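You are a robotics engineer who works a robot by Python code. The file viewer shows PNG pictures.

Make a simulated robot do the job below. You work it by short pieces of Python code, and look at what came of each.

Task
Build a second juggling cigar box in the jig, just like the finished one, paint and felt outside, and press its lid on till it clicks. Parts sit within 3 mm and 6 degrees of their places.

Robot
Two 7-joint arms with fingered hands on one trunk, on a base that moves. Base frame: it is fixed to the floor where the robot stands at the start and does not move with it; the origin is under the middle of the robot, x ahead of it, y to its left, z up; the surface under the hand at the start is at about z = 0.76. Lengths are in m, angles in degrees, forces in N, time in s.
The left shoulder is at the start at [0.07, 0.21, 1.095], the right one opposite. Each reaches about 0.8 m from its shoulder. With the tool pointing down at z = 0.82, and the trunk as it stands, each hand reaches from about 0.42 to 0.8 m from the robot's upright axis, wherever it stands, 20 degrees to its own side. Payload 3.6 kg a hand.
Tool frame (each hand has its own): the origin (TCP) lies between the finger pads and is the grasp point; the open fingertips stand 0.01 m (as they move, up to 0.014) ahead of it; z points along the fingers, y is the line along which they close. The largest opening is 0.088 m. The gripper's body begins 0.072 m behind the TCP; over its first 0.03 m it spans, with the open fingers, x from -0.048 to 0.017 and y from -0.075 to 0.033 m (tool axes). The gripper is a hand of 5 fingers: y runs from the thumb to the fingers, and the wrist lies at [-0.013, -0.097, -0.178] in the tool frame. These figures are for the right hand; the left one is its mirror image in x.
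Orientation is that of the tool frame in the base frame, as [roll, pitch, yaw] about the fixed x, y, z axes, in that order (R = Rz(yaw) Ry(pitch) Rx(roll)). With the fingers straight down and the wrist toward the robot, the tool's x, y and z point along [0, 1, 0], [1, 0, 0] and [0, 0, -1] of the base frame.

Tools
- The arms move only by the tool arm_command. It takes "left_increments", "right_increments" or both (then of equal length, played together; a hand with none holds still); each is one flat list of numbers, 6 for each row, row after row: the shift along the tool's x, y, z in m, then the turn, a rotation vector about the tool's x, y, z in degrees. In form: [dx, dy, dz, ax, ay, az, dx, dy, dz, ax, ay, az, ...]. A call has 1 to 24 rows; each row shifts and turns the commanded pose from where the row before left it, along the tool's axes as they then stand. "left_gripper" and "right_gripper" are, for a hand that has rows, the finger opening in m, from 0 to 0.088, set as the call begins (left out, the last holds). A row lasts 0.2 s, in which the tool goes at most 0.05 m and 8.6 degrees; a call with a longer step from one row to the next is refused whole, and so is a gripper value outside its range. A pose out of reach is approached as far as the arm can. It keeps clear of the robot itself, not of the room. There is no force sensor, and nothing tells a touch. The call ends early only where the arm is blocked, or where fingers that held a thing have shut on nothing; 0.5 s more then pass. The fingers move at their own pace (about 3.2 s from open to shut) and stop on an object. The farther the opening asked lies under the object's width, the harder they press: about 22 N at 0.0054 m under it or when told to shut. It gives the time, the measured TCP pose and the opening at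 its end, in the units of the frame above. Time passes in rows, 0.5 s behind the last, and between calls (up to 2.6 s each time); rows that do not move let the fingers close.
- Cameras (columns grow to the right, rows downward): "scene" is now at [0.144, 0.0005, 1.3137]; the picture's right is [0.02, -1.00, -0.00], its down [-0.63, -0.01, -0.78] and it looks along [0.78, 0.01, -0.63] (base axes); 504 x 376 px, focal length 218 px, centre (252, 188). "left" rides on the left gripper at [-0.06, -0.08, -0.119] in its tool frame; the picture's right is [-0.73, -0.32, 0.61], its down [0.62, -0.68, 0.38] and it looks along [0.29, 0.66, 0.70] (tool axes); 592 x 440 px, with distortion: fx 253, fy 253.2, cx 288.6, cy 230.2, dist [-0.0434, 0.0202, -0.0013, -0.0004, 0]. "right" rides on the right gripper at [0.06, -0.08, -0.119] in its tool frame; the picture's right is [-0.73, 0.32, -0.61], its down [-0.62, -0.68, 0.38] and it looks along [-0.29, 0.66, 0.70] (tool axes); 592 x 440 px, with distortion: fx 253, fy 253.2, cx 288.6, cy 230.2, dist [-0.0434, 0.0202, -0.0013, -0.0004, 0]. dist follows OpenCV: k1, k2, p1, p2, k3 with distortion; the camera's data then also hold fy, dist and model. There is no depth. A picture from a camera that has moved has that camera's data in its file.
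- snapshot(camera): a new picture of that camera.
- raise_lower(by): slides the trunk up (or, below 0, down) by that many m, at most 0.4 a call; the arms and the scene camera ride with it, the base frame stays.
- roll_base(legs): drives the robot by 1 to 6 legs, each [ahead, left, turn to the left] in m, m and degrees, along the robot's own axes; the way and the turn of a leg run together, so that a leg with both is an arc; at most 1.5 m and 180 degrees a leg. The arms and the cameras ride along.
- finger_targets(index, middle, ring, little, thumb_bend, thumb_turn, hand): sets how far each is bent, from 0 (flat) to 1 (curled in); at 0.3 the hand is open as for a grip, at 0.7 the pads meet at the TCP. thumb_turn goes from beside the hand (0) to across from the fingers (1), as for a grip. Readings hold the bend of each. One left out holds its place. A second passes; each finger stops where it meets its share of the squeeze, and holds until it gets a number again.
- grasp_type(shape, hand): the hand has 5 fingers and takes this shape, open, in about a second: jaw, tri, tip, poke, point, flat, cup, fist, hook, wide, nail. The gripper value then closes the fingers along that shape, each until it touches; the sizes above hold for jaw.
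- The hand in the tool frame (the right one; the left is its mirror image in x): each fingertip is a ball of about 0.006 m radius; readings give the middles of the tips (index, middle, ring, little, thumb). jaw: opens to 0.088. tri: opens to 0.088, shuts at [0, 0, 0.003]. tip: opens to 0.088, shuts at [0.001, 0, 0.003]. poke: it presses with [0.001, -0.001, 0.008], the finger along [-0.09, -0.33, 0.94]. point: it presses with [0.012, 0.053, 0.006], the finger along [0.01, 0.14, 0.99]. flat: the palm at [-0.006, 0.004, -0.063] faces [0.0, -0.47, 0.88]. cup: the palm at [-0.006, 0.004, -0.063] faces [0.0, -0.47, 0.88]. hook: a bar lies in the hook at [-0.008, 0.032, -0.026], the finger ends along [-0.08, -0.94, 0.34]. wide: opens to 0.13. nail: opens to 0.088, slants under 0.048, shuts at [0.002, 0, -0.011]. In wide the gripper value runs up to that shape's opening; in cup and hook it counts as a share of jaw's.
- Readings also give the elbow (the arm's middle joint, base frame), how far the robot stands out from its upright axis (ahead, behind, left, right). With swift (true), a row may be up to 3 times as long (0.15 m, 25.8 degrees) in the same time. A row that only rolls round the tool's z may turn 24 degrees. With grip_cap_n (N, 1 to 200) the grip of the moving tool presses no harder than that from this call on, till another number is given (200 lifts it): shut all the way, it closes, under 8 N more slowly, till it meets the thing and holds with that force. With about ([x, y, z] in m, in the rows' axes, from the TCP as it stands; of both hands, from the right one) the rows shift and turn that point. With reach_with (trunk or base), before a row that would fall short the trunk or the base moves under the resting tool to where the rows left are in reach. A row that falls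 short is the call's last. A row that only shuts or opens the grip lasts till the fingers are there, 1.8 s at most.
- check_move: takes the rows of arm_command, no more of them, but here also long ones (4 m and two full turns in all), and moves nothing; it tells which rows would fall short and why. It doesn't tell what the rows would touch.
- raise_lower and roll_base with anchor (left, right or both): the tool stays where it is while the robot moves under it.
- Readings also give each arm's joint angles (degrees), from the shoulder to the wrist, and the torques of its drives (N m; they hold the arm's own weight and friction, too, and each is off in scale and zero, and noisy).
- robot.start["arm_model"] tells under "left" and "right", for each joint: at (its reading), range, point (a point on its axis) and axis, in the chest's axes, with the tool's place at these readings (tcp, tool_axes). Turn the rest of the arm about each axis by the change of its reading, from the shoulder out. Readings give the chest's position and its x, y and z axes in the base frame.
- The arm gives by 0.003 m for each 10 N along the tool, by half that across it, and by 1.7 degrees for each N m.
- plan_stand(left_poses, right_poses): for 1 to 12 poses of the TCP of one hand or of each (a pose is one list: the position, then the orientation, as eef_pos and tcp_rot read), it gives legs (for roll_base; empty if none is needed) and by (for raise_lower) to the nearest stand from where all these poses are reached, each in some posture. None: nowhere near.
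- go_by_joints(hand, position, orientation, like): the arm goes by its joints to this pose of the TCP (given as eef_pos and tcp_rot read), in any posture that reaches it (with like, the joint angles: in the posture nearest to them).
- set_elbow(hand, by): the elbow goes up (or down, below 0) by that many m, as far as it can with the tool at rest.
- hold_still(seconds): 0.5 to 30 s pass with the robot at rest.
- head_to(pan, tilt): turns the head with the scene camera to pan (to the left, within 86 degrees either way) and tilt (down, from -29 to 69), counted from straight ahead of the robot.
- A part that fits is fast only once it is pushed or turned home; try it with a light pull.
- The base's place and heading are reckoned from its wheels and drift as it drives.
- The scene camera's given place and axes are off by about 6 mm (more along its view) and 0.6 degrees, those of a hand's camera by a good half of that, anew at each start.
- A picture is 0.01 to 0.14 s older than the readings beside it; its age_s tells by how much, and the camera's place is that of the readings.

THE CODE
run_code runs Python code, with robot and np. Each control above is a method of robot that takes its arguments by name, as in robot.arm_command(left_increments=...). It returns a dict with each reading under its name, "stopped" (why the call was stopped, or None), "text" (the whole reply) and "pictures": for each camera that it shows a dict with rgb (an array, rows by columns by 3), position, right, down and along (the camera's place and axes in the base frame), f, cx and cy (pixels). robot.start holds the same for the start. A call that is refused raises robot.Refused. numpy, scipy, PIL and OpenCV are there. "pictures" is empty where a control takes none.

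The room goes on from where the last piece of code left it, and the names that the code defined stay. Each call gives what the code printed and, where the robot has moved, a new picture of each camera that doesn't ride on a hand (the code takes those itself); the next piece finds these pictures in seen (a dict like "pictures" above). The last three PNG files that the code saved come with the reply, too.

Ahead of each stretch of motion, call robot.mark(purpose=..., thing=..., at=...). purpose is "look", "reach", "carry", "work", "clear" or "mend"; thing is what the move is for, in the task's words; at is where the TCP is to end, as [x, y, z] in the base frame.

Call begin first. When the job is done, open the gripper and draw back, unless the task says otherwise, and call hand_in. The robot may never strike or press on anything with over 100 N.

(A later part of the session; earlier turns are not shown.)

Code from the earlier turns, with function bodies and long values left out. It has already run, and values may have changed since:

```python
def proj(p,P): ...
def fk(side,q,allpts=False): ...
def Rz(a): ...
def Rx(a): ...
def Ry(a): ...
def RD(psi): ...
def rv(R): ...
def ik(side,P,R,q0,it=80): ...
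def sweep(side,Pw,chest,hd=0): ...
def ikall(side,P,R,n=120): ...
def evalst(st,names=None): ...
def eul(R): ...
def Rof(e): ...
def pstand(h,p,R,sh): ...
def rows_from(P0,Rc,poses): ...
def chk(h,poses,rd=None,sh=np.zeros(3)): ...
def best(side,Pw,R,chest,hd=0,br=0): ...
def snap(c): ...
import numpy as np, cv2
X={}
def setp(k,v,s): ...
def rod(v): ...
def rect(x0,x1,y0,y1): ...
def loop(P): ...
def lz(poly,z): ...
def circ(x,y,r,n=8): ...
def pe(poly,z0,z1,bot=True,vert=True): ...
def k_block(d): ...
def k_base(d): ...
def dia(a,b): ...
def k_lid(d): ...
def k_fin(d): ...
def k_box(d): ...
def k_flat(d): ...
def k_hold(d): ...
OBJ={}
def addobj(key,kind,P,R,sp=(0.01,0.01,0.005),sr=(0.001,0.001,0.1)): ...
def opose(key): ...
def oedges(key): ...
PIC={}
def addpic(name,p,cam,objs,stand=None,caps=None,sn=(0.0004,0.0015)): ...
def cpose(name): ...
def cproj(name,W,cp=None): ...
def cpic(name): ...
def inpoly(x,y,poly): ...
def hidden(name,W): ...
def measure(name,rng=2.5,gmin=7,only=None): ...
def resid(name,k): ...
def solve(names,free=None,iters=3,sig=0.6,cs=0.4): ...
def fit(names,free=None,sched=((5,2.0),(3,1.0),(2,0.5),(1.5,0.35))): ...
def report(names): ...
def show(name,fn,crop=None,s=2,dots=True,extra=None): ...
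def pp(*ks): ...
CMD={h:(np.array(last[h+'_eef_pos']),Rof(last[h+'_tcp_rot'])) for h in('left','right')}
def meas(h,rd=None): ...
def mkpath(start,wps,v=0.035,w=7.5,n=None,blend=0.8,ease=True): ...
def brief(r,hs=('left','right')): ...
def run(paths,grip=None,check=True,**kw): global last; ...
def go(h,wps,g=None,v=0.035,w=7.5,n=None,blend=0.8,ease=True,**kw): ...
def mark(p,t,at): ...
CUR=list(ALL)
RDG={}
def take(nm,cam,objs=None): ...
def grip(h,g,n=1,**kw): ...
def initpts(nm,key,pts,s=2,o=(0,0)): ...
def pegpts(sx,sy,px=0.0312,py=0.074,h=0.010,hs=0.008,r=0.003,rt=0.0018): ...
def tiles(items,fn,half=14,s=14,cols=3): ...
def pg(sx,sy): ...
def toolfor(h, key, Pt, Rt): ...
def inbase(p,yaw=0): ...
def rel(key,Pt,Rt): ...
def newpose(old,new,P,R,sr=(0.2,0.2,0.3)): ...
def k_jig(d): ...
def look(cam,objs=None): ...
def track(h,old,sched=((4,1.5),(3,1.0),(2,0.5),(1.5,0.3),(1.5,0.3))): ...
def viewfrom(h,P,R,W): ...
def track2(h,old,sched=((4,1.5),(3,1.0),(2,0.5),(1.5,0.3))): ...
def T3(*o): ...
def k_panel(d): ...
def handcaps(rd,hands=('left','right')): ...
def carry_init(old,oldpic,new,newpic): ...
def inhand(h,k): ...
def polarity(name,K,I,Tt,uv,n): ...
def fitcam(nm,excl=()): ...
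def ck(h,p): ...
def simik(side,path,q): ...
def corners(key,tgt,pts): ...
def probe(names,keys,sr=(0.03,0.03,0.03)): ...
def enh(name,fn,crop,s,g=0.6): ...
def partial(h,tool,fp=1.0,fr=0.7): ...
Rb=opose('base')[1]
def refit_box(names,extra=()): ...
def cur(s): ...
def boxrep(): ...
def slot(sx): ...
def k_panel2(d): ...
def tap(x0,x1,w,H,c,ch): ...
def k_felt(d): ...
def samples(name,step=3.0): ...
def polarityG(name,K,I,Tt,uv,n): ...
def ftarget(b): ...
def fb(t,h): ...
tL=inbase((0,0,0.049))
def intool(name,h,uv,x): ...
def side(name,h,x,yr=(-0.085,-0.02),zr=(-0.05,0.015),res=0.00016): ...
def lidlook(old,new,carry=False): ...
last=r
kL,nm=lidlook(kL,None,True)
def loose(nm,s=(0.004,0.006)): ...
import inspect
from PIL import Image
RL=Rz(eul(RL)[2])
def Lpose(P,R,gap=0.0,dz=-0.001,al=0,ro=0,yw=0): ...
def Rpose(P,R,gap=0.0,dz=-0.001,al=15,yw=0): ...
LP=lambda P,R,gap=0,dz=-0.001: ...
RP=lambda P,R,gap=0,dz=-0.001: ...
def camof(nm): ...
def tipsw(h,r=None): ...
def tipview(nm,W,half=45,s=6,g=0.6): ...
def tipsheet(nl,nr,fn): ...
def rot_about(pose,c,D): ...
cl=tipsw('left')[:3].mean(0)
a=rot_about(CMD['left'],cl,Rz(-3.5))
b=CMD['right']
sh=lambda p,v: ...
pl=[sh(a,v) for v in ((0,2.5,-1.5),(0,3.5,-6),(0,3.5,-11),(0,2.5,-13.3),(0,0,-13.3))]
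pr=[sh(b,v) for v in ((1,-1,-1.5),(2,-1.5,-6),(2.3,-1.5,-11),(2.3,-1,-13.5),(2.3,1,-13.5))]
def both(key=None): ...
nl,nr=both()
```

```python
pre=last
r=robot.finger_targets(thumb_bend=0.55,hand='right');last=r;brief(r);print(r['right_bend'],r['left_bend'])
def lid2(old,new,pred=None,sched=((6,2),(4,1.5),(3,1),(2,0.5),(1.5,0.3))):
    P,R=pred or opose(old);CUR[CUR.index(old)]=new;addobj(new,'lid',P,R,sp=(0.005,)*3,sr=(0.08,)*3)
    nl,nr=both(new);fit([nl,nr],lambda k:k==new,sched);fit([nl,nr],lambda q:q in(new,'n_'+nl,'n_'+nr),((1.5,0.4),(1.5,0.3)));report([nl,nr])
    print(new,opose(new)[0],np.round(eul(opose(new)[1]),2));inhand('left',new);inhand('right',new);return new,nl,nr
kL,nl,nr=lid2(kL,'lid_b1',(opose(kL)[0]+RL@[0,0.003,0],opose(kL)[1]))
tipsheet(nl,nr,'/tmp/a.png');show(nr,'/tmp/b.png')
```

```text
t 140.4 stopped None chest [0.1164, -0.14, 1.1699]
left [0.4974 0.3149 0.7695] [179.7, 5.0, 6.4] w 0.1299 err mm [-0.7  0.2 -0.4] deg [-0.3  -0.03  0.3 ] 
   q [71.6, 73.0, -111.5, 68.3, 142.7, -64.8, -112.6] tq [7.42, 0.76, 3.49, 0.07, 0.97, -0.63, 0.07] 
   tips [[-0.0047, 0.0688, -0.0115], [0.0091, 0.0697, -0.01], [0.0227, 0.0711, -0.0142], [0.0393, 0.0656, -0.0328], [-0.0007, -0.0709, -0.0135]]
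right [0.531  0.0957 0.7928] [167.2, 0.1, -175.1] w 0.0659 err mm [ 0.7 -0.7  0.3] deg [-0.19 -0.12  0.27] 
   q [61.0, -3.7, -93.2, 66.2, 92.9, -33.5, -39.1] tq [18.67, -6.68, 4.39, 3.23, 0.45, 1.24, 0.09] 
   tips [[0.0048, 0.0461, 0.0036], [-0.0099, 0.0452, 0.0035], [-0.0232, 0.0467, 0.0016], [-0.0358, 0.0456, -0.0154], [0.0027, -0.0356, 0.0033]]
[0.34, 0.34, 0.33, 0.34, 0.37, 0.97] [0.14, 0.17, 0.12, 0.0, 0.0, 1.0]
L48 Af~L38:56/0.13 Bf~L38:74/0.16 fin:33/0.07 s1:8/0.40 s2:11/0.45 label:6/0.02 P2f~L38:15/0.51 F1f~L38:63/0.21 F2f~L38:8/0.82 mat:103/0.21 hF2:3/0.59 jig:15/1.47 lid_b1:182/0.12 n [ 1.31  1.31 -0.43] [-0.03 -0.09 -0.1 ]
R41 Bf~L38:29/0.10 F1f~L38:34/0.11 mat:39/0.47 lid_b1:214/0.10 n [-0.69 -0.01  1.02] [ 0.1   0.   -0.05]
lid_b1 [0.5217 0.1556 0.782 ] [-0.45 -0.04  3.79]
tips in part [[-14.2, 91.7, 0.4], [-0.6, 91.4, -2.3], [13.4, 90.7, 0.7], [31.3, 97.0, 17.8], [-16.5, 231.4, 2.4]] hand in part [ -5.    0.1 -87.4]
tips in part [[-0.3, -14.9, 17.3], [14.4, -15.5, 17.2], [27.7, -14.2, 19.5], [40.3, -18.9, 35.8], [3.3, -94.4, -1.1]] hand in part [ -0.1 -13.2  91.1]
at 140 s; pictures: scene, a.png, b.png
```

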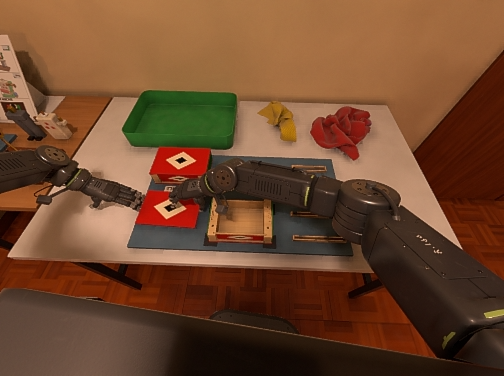

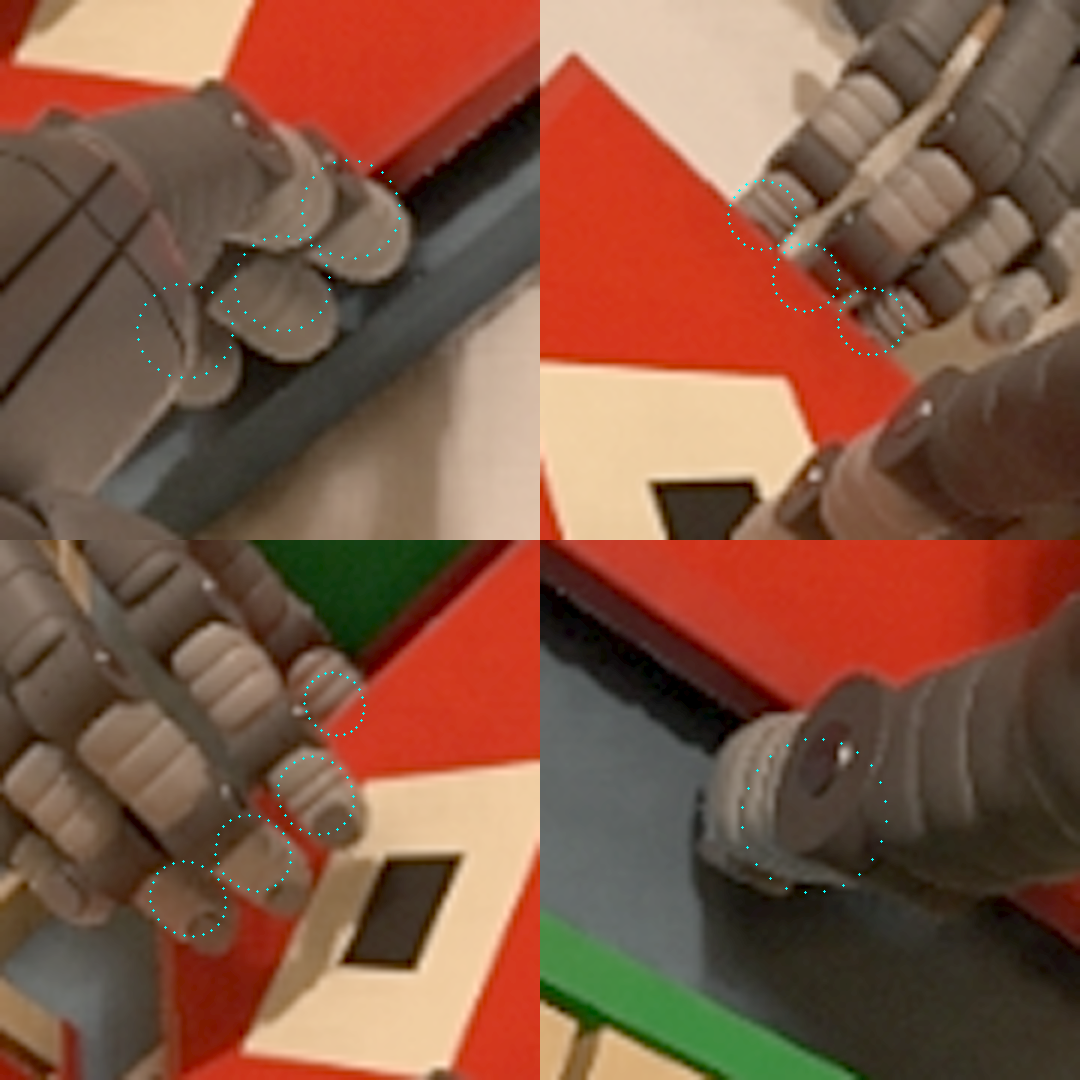

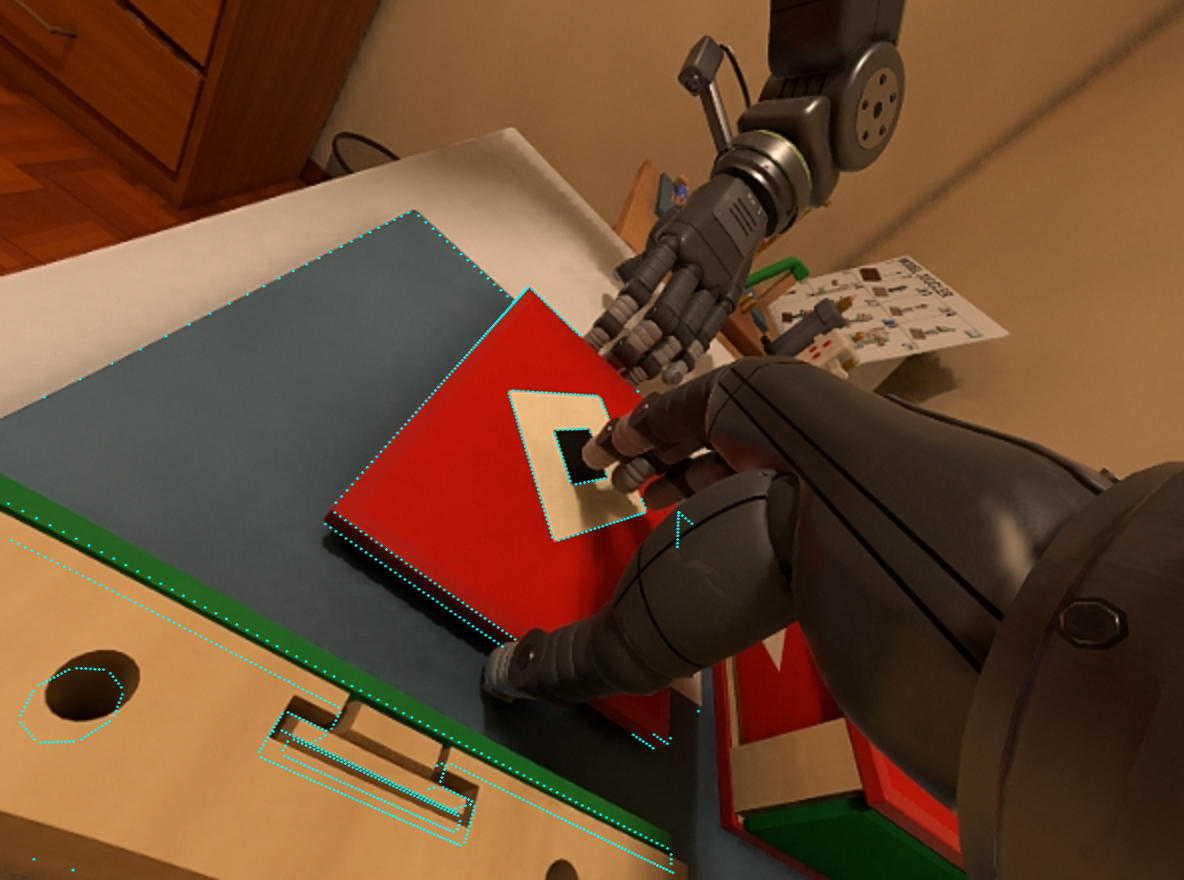

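```python
def fitcam2(nm,excl=(),inits=([0,0,0],),base=None):
    res=[]
    for t in inits:
        X['n_'+nm][:]=0 if base is None else base
        X['n_'+nm][:3]+=np.array(t)*1e-3
        for rng,cs in((5,2.5),(3.5,2.0),(2.5,1.0),(2,0.5),(1.5,0.3),(1.2,0.3)):
            measure(nm,rng)
            for k in list(PIC[nm]['obs']):
                if k in excl or OBJ[k][0]=='felt' or (rng>1.6 and OBJ[k][0] in('hp','hf','jig','panel')): PIC[nm]['obs'].pop(k)
            solve([nm],lambda k:k=='n_'+nm,2,cs=cs)
        n=sum(len(v[0]) for v in PIC[nm]['obs'].values());res.append((n,X['n_'+nm].copy()))
    print(nm,[a for a,b in res]);X['n_'+nm][:]=max(res,key=lambda a:a[0])[1]
v=list(PIC[nr]['obs'].values())[0];print(type(v),[np.shape(a) for a in v] if not isinstance(v,dict) else v.keys())
x0=X['n_'+nr].copy();p0=cpose(nr)[0].copy();X['n_'+nr][0]+=0.001;print(cpose(nr)[0]-p0);X['n_'+nr][:]=x0
```

```text
<class 'dict'> dict_keys(['I', 'T', 'uv', 'n', 'w', 'sg'])
[0.0007 0.0002 0.0007]
at 140 s; pictures: none, as the robot has not moved
```

```python
def fitcam2(nm,excl=(),inits=([0,0,0],),base=None):
    res=[]
    for t in inits:
        X['n_'+nm][:]=0 if base is None else base
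        X['n_'+nm][:3]+=PIC[nm]['R'].T@np.array(t)*1e-3
        for rng,cs in((5,2.5),(3.5,2.0),(2.5,1.0),(2,0.5),(1.5,0.3),(1.2,0.3)):
            measure(nm,rng)
            for k in list(PIC[nm]['obs']):
                if k in excl or (rng>1.6 and OBJ[k][0] in('hp','hf','jig','panel','felt')): PIC[nm]['obs'].pop(k)
            solve([nm],lambda k:k=='n_'+nm,2,cs=cs)
        n=sum(len(v['uv']) for v in PIC[nm]['obs'].values());res.append((n,X['n_'+nm].copy()))
    X['n_'+nm][:]=max(res,key=lambda a:a[0])[1];print(nm,[a for a,b in res],'world off',np.round(PIC[nm]['R']@X['n_'+nm][:3]*1e3,2),np.round(np.degrees(PIC[nm]['R']@X['n_'+nm][3:]),2))
loose(nr,(0.005,0.02));loose(nl,(0.005,0.02))
fitcam2(nr,[kL],[[0,0,0],[0,-2,0],[2,-2,0],[-2,-2,0],[0,-3,-1]]);fitcam2(nl,[kL],[[0,0,0],[0,2,0],[0,3,1]])
fit([nl,nr],lambda k:k==kL,((8,3),(6,2),(4,1.5),(3,1),(2,0.5),(1.5,0.3)));fit([nl,nr],lambda q:q in(kL,'n_'+nl,'n_'+nr),((1.5,0.4),(1.5,0.3)));report([nl,nr])
print(opose(kL)[0],eul(opose(kL)[1]))
show(nl,'/tmp/a.png');show(nr,'/tmp/b.png')
```

```text
R41 [85, 406, 404, 405, 259] world off [-0.08 -1.17 -0.72] [-0.12  0.02  0.02]
L48 [358, 357, 357] world off [-0.44  1.19 -0.67] [0.   0.03 0.13]
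L48 Af~L38:57/0.20 Bf~L38:74/0.13 fin:32/0.04 s1:8/0.33 s2:11/0.31 label:6/0.11 mat:104/0.17 P2f~L38:15/0.40 F1f~L38:63/0.26 F2f~L38:8/0.82 jig:12/1.59 lid_b1:180/0.11 hF2:3/0.63 n [ 1.14  0.46 -0.25] [-0.1  -0.05 -0.14]
R41 Bf~L38:228/0.08 F1f~L38:169/0.64 lid_b1:221/0.10 mat:40/0.19 n [-0.78  0.93 -0.52] [-0.09 -0.14 -0.02]
[0.522  0.1536 0.7814] [-0.5875 -0.0231  3.7134]
at 140 s; pictures: a.png, b.png
```

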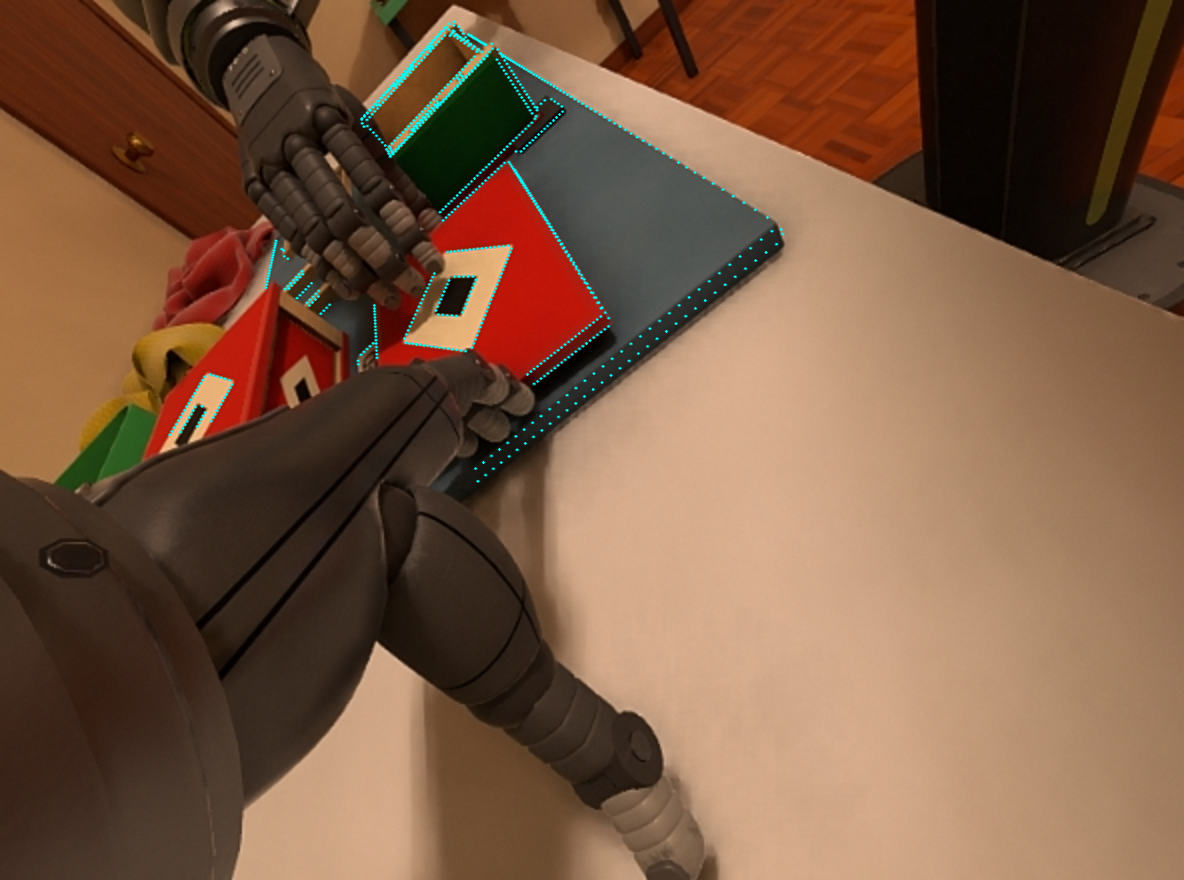

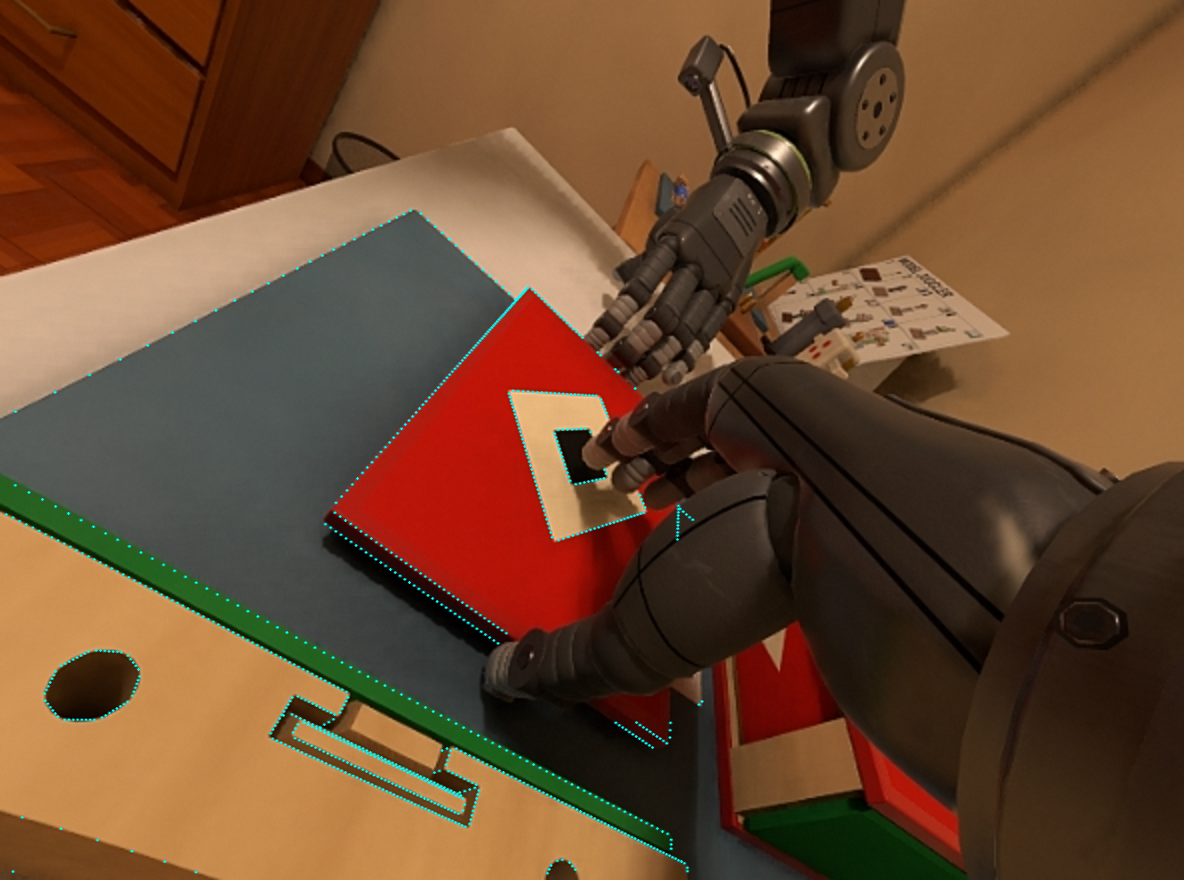

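```python
def bi(poses,key=None,sq=0.0,**kw):
    # poses: wanted poses of the lid, from its measured pose
    key=key or kL;out={'left':[],'right':[]};n=len(poses)
    for i,(P,R) in enumerate(poses):
        s=sq*min(1,(i+1)/2)
        for h,sg in(('left',-1),('right',1)):
            a,b=toolfor(h,key,P,R);out[h].append((a+sg*s*R[:,1],b))
    return out
def lidpred(oldkey,oldn,newn):
    Pc,Rc=cpose(oldn)[:2];P2,R2=cpose(newn)[:2];Po,Ro=opose(oldkey);D=R2@Rc.T;return P2+D@(Po-Pc),D@Ro
def lid3(new,inits=([0,0,0],[0,-1.5,0],[0,1.5,0],[1.5,0,0],[-1.5,0,0]),pred=None,sched=((6,2),(4,1.5),(3,1),(2,0.5),(1.5,0.3))):
    global kL,nl,nr
    old=kL;ol,orr=nl,nr;CUR[CUR.index(old)]=new;addobj(new,'lid',*opose(old),sp=(0.02,)*3,sr=(0.2,)*3)
    nl,_=look('left');nr,_=look('right');loose(nr,(0.004,0.01));loose(nl,(0.004,0.01))
    X['n_'+nr][:]=X['n_'+orr];X['n_'+nl][:]=X['n_'+ol]
    addobj(new,'lid',*(pred or lidpred(old,orr,nr)),sp=(0.02,)*3,sr=(0.2,)*3)
    fitcam2(nr,[new],inits,X['n_'+orr].copy());fitcam2(nl,[new],inits,X['n_'+ol].copy())
    addobj(new,'lid',*(pred or lidpred(old,orr,nr)),sp=(0.02,)*3,sr=(0.2,)*3)
    fit([nl,nr],lambda k:k==new,sched);fit([nl,nr],lambda q:q in(new,'n_'+nl,'n_'+nr),((1.5,0.4),(1.5,0.3)));report([nl,nr]);kL=new
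    print(new,opose(new)[0],np.round(eul(opose(new)[1]),2));inhand('left',new);inhand('right',new)
    show(nl,'/tmp/a.png');show(nr,'/tmp/b.png')
inhand('left',kL);inhand('right',kL)
P0,R0=opose(kL)
pp_=bi([(P0+[0,0,z],R0) for z in (0.001,0.004,0.009,0.013)],sq=0.0008)
mark('carry','lid',pp_['right'][-1][0])
r=run(pp_)
lid3('lid_b2')
```

```text
tips in part [[-14.5, 93.7, 1.3], [-0.9, 93.4, -1.4], [13.1, 92.7, 1.6], [31.0, 99.0, 18.7], [-17.0, 233.4, 3.6]] hand in part [ -5.    0.3 -87.3]
tips in part [[-0.5, -12.9, 17.9], [14.2, -13.5, 17.8], [27.5, -12.2, 20.1], [40.1, -17.0, 36.4], [3.3, -92.4, -0.7]] hand in part [ -0.1 -13.4  91.2]
t 141.9 stopped None chest [0.1165, -0.1397, 1.1699]
left [0.497 0.316 0.783] [179.6, 5.0, 6.0] w 0.13 err mm [-1.1  2.1  0.1] deg [-0.4  -0.04 -0.09] 
   q [73.4, 74.7, -111.0, 70.6, 140.6, -65.8, -110.6] tq [8.58, 0.58, 4.68, 0.78, 1.43, -0.78, 0.05] 
   tips [[-0.0048, 0.0703, -0.0117], [0.0098, 0.0699, -0.0114], [0.0233, 0.0718, -0.0142], [0.0393, 0.0656, -0.0328], [-0.0007, -0.0709, -0.0135]]
right [0.5311 0.0946 0.8049] [167.3, 0.2, -175.1] w 0.0665 err mm [ 0.8 -2.6 -0.6] deg [-0.28 -0.22  0.27] 
   q [62.4, -3.1, -93.2, 68.5, 91.8, -33.9, -36.4] tq [18.78, -6.6, 4.71, 3.62, 0.5, 1.41, 0.08] 
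   tips [[0.0048, 0.0461, 0.0036], [-0.0099, 0.0452, 0.0035], [-0.0232, 0.0467, 0.0016], [-0.0358, 0.0456, -0.0154], [0.0026, -0.036, 0.0036]]
R42 [170, 145, 335, 166, 154] world off [0.   1.87 0.39] [-0.79 -0.39  0.35]
L49 [331, 331, 331, 331, 331] world off [ 1.09  2.3  -1.24] [-0.07  0.02  0.02]
L49 Af~L38:61/0.22 Bf~L38:71/0.19 fin:13/0.06 s1:10/0.45 s2:10/0.47 mat:116/0.48 jig:14/1.47 P2f~L38:23/0.29 F1f~L38:46/0.21 F2f~L38:8/0.87 lid_b2:180/0.16 n [ 1.77  1.98 -0.04] [-0.04 -0.22 -0.13]
R42 Bf~L38:192/0.54 mat:23/0.45 lid_b2:225/0.10 F1f~L38:157/0.44 n [ 0.04 -0.37  0.95] [ 0.04  0.03 -0.49]
lid_b2 [0.5212 0.153  0.794 ] [-0.2  -0.11  4.18]
tips in part [[-13.7, 94.1, 2.0], [0.8, 94.9, 0.4], [14.5, 93.5, 2.0], [31.9, 100.3, 19.0], [-14.0, 235.3, 2.9]] hand in part [ -5.1  -0.2 -88.1]
tips in part [[0.3, -13.3, 17.5], [15.0, -14.0, 17.4], [28.3, -12.8, 19.6], [40.9, -17.5, 36.0], [3.5, -93.3, -0.8]] hand in part [ -0.1 -12.9  90.7]
at 142 s; pictures: scene, a.png, b.png
```

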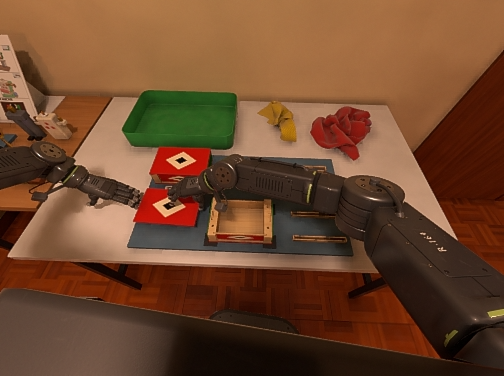

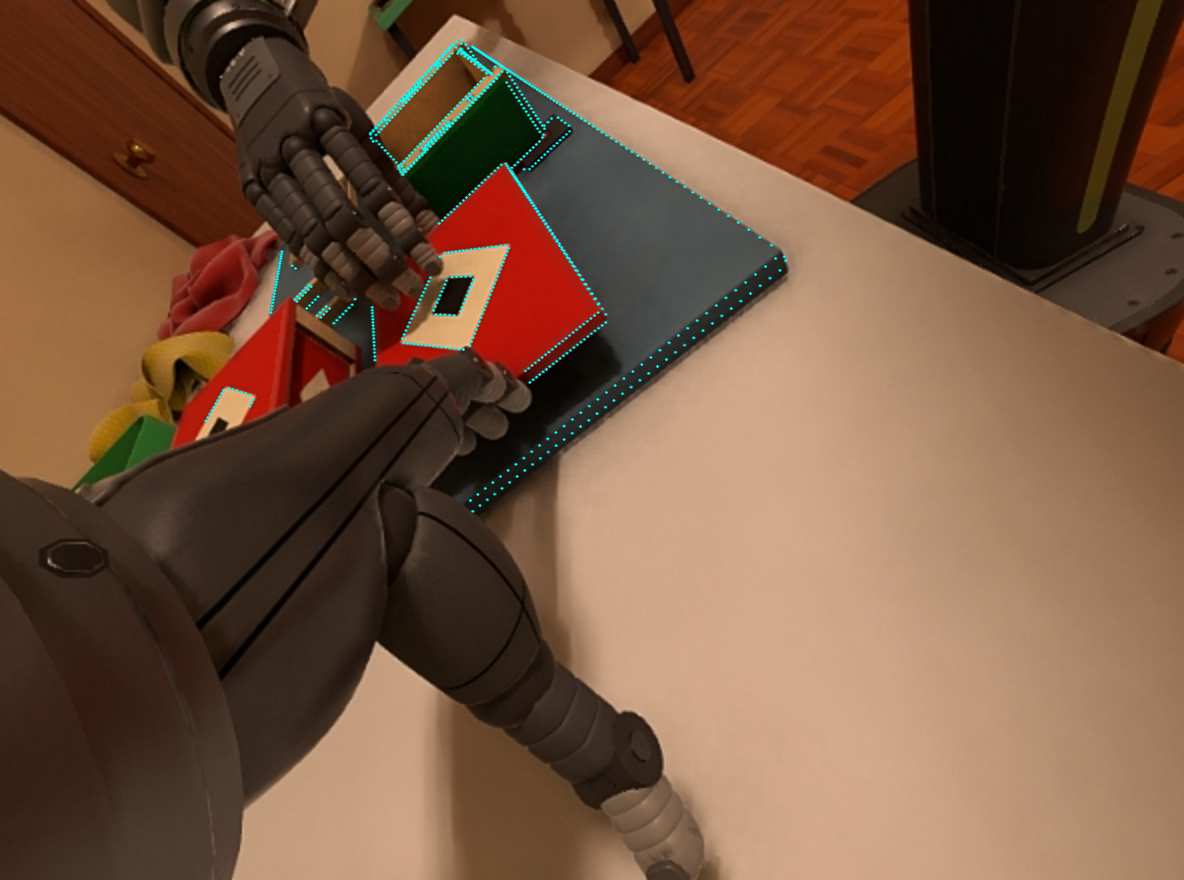

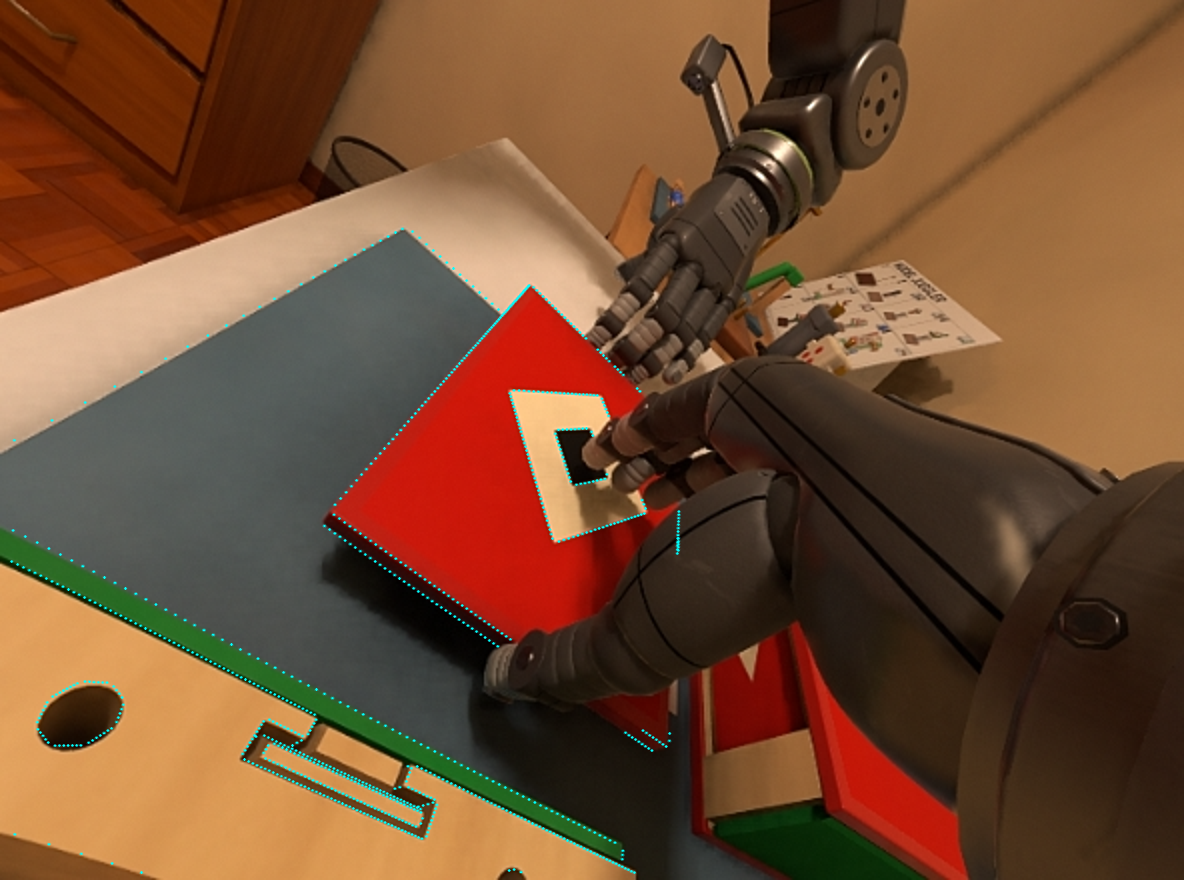

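```python
P0,R0=opose(kL)
wp=[(np.r_[P0[0],P0[1]-0.004,0.843],R0),(tL[0]+Rb@[0,0.03,0.022],tL[1]),(tL[0]+[0,0,0.016],tL[1])]
path=mkpath((P0,R0),wp,[0.016,0.013,0.011],7,24,1.0)
print(np.round([p for p,R in path],3).tolist())
pp_=bi(path)
mark('carry','lid',pp_['right'][-1][0])
r=run(pp_)
for cam in('left','right'):
    im=robot.snapshot(camera=cam)['pictures'][cam]['rgb'];Image.fromarray(im).resize((1184,880),Image.BICUBIC).save('/tmp/now_%s.png'%cam)
```

```text
[[0.521, 0.153, 0.798], [0.521, 0.152, 0.807], [0.521, 0.151, 0.822], [0.521, 0.148, 0.835], [0.52, 0.142, 0.842], [0.519, 0.131, 0.843], [0.518, 0.119, 0.843], [0.517, 0.107, 0.843], [0.516, 0.095, 0.844], [0.515, 0.083, 0.844], [0.514, 0.071, 0.844], [0.513, 0.059, 0.844], [0.512, 0.047, 0.844], [0.511, 0.036, 0.844], [0.51, 0.024, 0.844], [0.509, 0.012, 0.845], [0.508, -0.0, 0.845], [0.506, -0.012, 0.845], [0.505, -0.024, 0.845], [0.505, -0.035, 0.844], [0.506, -0.045, 0.843], [0.507, -0.055, 0.841], [0.507, -0.062, 0.84], [0.508, -0.064, 0.839]]
t 147.1 stopped None chest [0.1157, -0.141, 1.1706]
left [0.4786 0.0971 0.8295] [-179.9, 5.5, 8.2] w 0.1298 err mm [0.  1.1 1. ] deg [-0.14  0.37 -0.09] 
   q [81.3, 74.2, -112.0, 114.6, 112.9, -42.3, -60.1] tq [8.33, -1.83, 4.68, 1.55, 1.0, 0.99, 0.13] 
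   tips [[-0.0049, 0.0712, -0.0119], [0.0089, 0.0713, -0.0108], [0.0233, 0.0718, -0.0135], [0.0393, 0.0656, -0.0328], [-0.0007, -0.0709, -0.0135]]
right [ 0.5188 -0.1211  0.8518] [167.2, -0.1, -173.3] w 0.0672 err mm [-0.1 -1.7  1.4] deg [-0.37 -0.07 -0.08] 
   q [65.4, 37.2, -90.0, 105.4, 99.4, -38.9, -44.2] tq [16.68, -2.15, 4.8, 3.17, 0.73, 1.28, 0.08] 
   tips [[0.0048, 0.0461, 0.0036], [-0.0099, 0.0452, 0.0035], [-0.0232, 0.0467, 0.0016], [-0.0358, 0.0456, -0.0154], [0.0026, -0.036, 0.0036]]
at 147 s; pictures: scene, now_left.png, now_right.png
```

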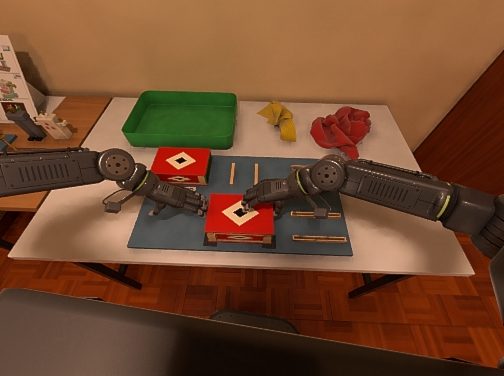

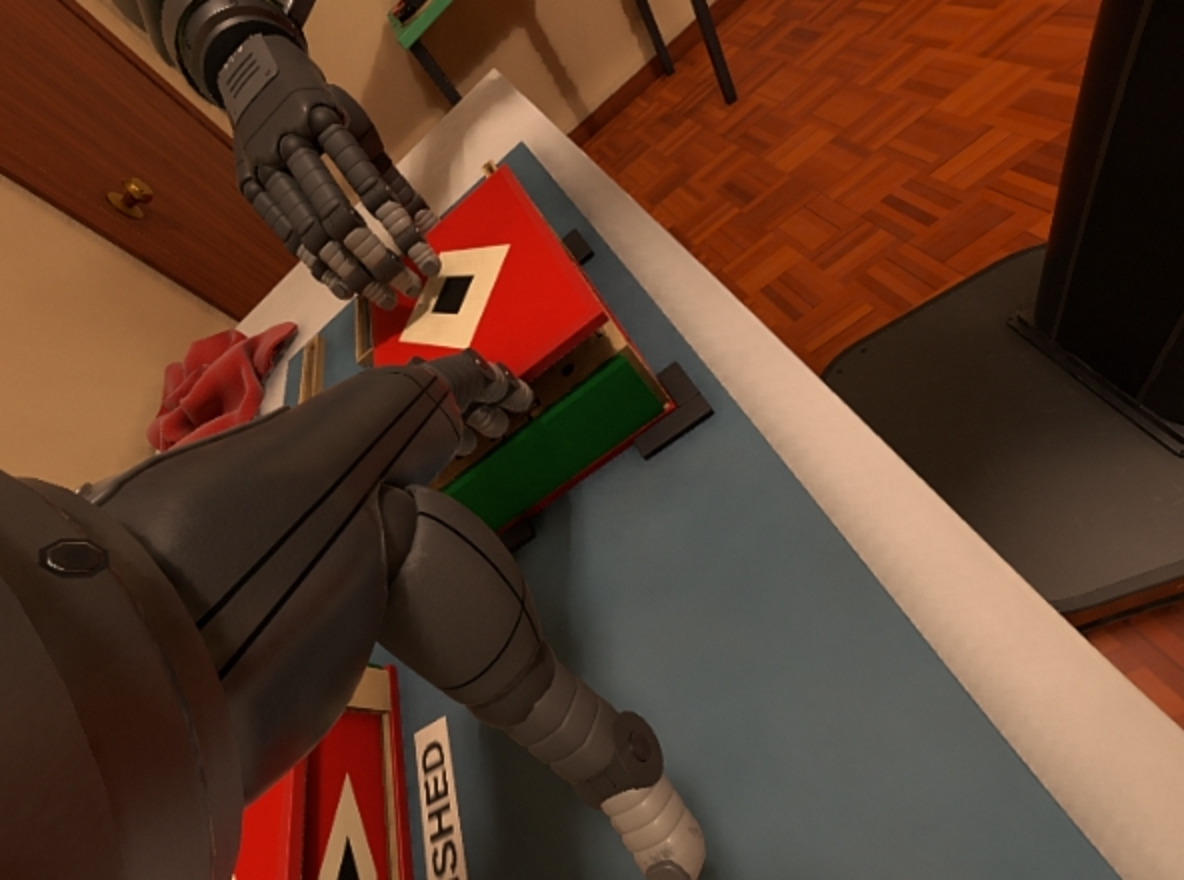

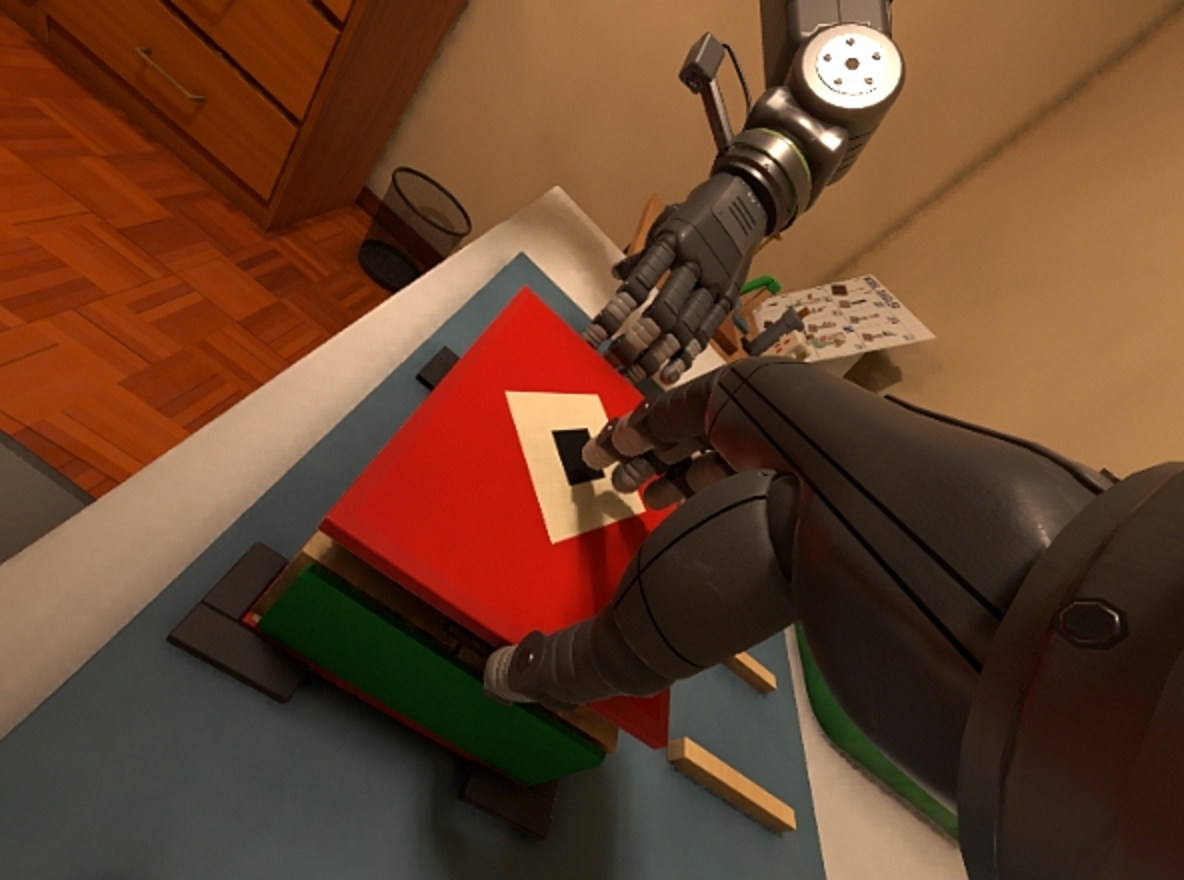

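```python
INI=([0,0,0],[0,-1.5,0],[0,1.5,0],[1.5,0,0],[-1.5,0,0],[0,0,1.5],[0,0,-1.5])
def lid3(new,inits=INI,pred=None,sched=((6,2),(4,1.5),(3,1),(2,0.5),(1.5,0.3))):
    global kL,nl,nr
    old=kL;ol,orr=nl,nr;CUR[CUR.index(old)]=new
    Pc,Rc=meas('right',RDG[orr]);P2,R2=meas('right');Po,Ro=opose(old);D=R2@Rc.T
    addobj(new,'lid',*(pred or (P2+D@(Po-Pc),D@Ro)),sp=(0.02,)*3,sr=(0.2,)*3)
    nl,_=look('left');nr,_=look('right');loose(nr,(0.004,0.008));loose(nl,(0.004,0.008))
    fitcam2(nr,[new],inits);fitcam2(nl,[new],inits)
    addobj(new,'lid',*(pred or lidpred(old,orr,nr)),sp=(0.02,)*3,sr=(0.2,)*3)
    fit([nl,nr],lambda k:k==new,sched);fit([nl,nr],lambda q:q in(new,'n_'+nl,'n_'+nr),((1.5,0.4),(1.5,0.3)));report([nl,nr]);kL=new
    print(new,opose(new)[0],np.round(eul(opose(new)[1]),2));inhand('left',new);inhand('right',new)
    rel(new,*tL);corners(new,tL,PEG)
    show(nl,'/tmp/a.png',(170,60,400,300),4.5);show(nr,'/tmp/b.png',(70,120,410,430),3.5)
PEG=[np.array([a*0.031,b*0.074,-0.013]) for b in(1,-1) for a in(-1,1)]
lid3('lid_b3')
```

```text
R43 [389, 316, 389, 389, 389, 389, 389] world off [0.43 0.14 1.25] [-0.03  0.01  0.04]
L50 [416, 416, 416, 416, 416, 416, 416] world off [-0.56  2.16 -0.19] [-0.03  0.03  0.06]
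L50 Af~L38:22/0.18 Bf~L38:78/0.28 base~L38:15/0.11 mat:109/0.17 label:40/0.10 jig:42/0.84 F1f~L38:70/0.22 hP1:6/0.25 hF1:19/0.17 hF2:25/0.41 lid_b3:175/0.14 n [ 1.06  1.47 -1.45] [ 0.01 -0.04 -0.09]
R43 Af~L38:78/0.16 s1:15/0.10 s2:72/0.10 mat:90/0.15 jig:77/0.88 F2f~L38:73/0.50 lid_b3:223/0.09 n [ 0.95 -0.44 -0.33] [-0.   -0.02 -0.04]
lid_b3 [ 0.5073 -0.0645  0.8404] [-0.07 -0.63  6.14]
tips in part [[-12.4, 92.4, 1.5], [1.2, 92.8, -1.1], [15.8, 92.9, 0.1], [33.5, 99.6, 17.6], [-13.2, 234.6, 3.1]] hand in part [ -6.1   0.2 -88. ]
tips in part [[0.3, -11.8, 18.1], [15.0, -12.6, 17.8], [28.4, -11.4, 19.8], [41.2, -16.1, 35.9], [3.1, -91.8, -0.3]] hand in part [  0.7 -12.9  90.4]
lid_b3 off target mm [-0.44 -0.46 17.39] deg [-0.06 -0.64 -0.19] sd [0.16 0.17 0.18 0.13 0.14 0.08]
  pt [-31.  74. -13.] off [-0.04 -0.36 16.97]
  pt [ 31.  74. -13.] off [-0.04 -0.57 17.67]
  pt [-31. -74. -13.] off [-0.54 -0.36 17.11]
  pt [ 31. -74. -13.] off [-0.55 -0.57 17.81]
at 147 s; pictures: a.png, b.png
```

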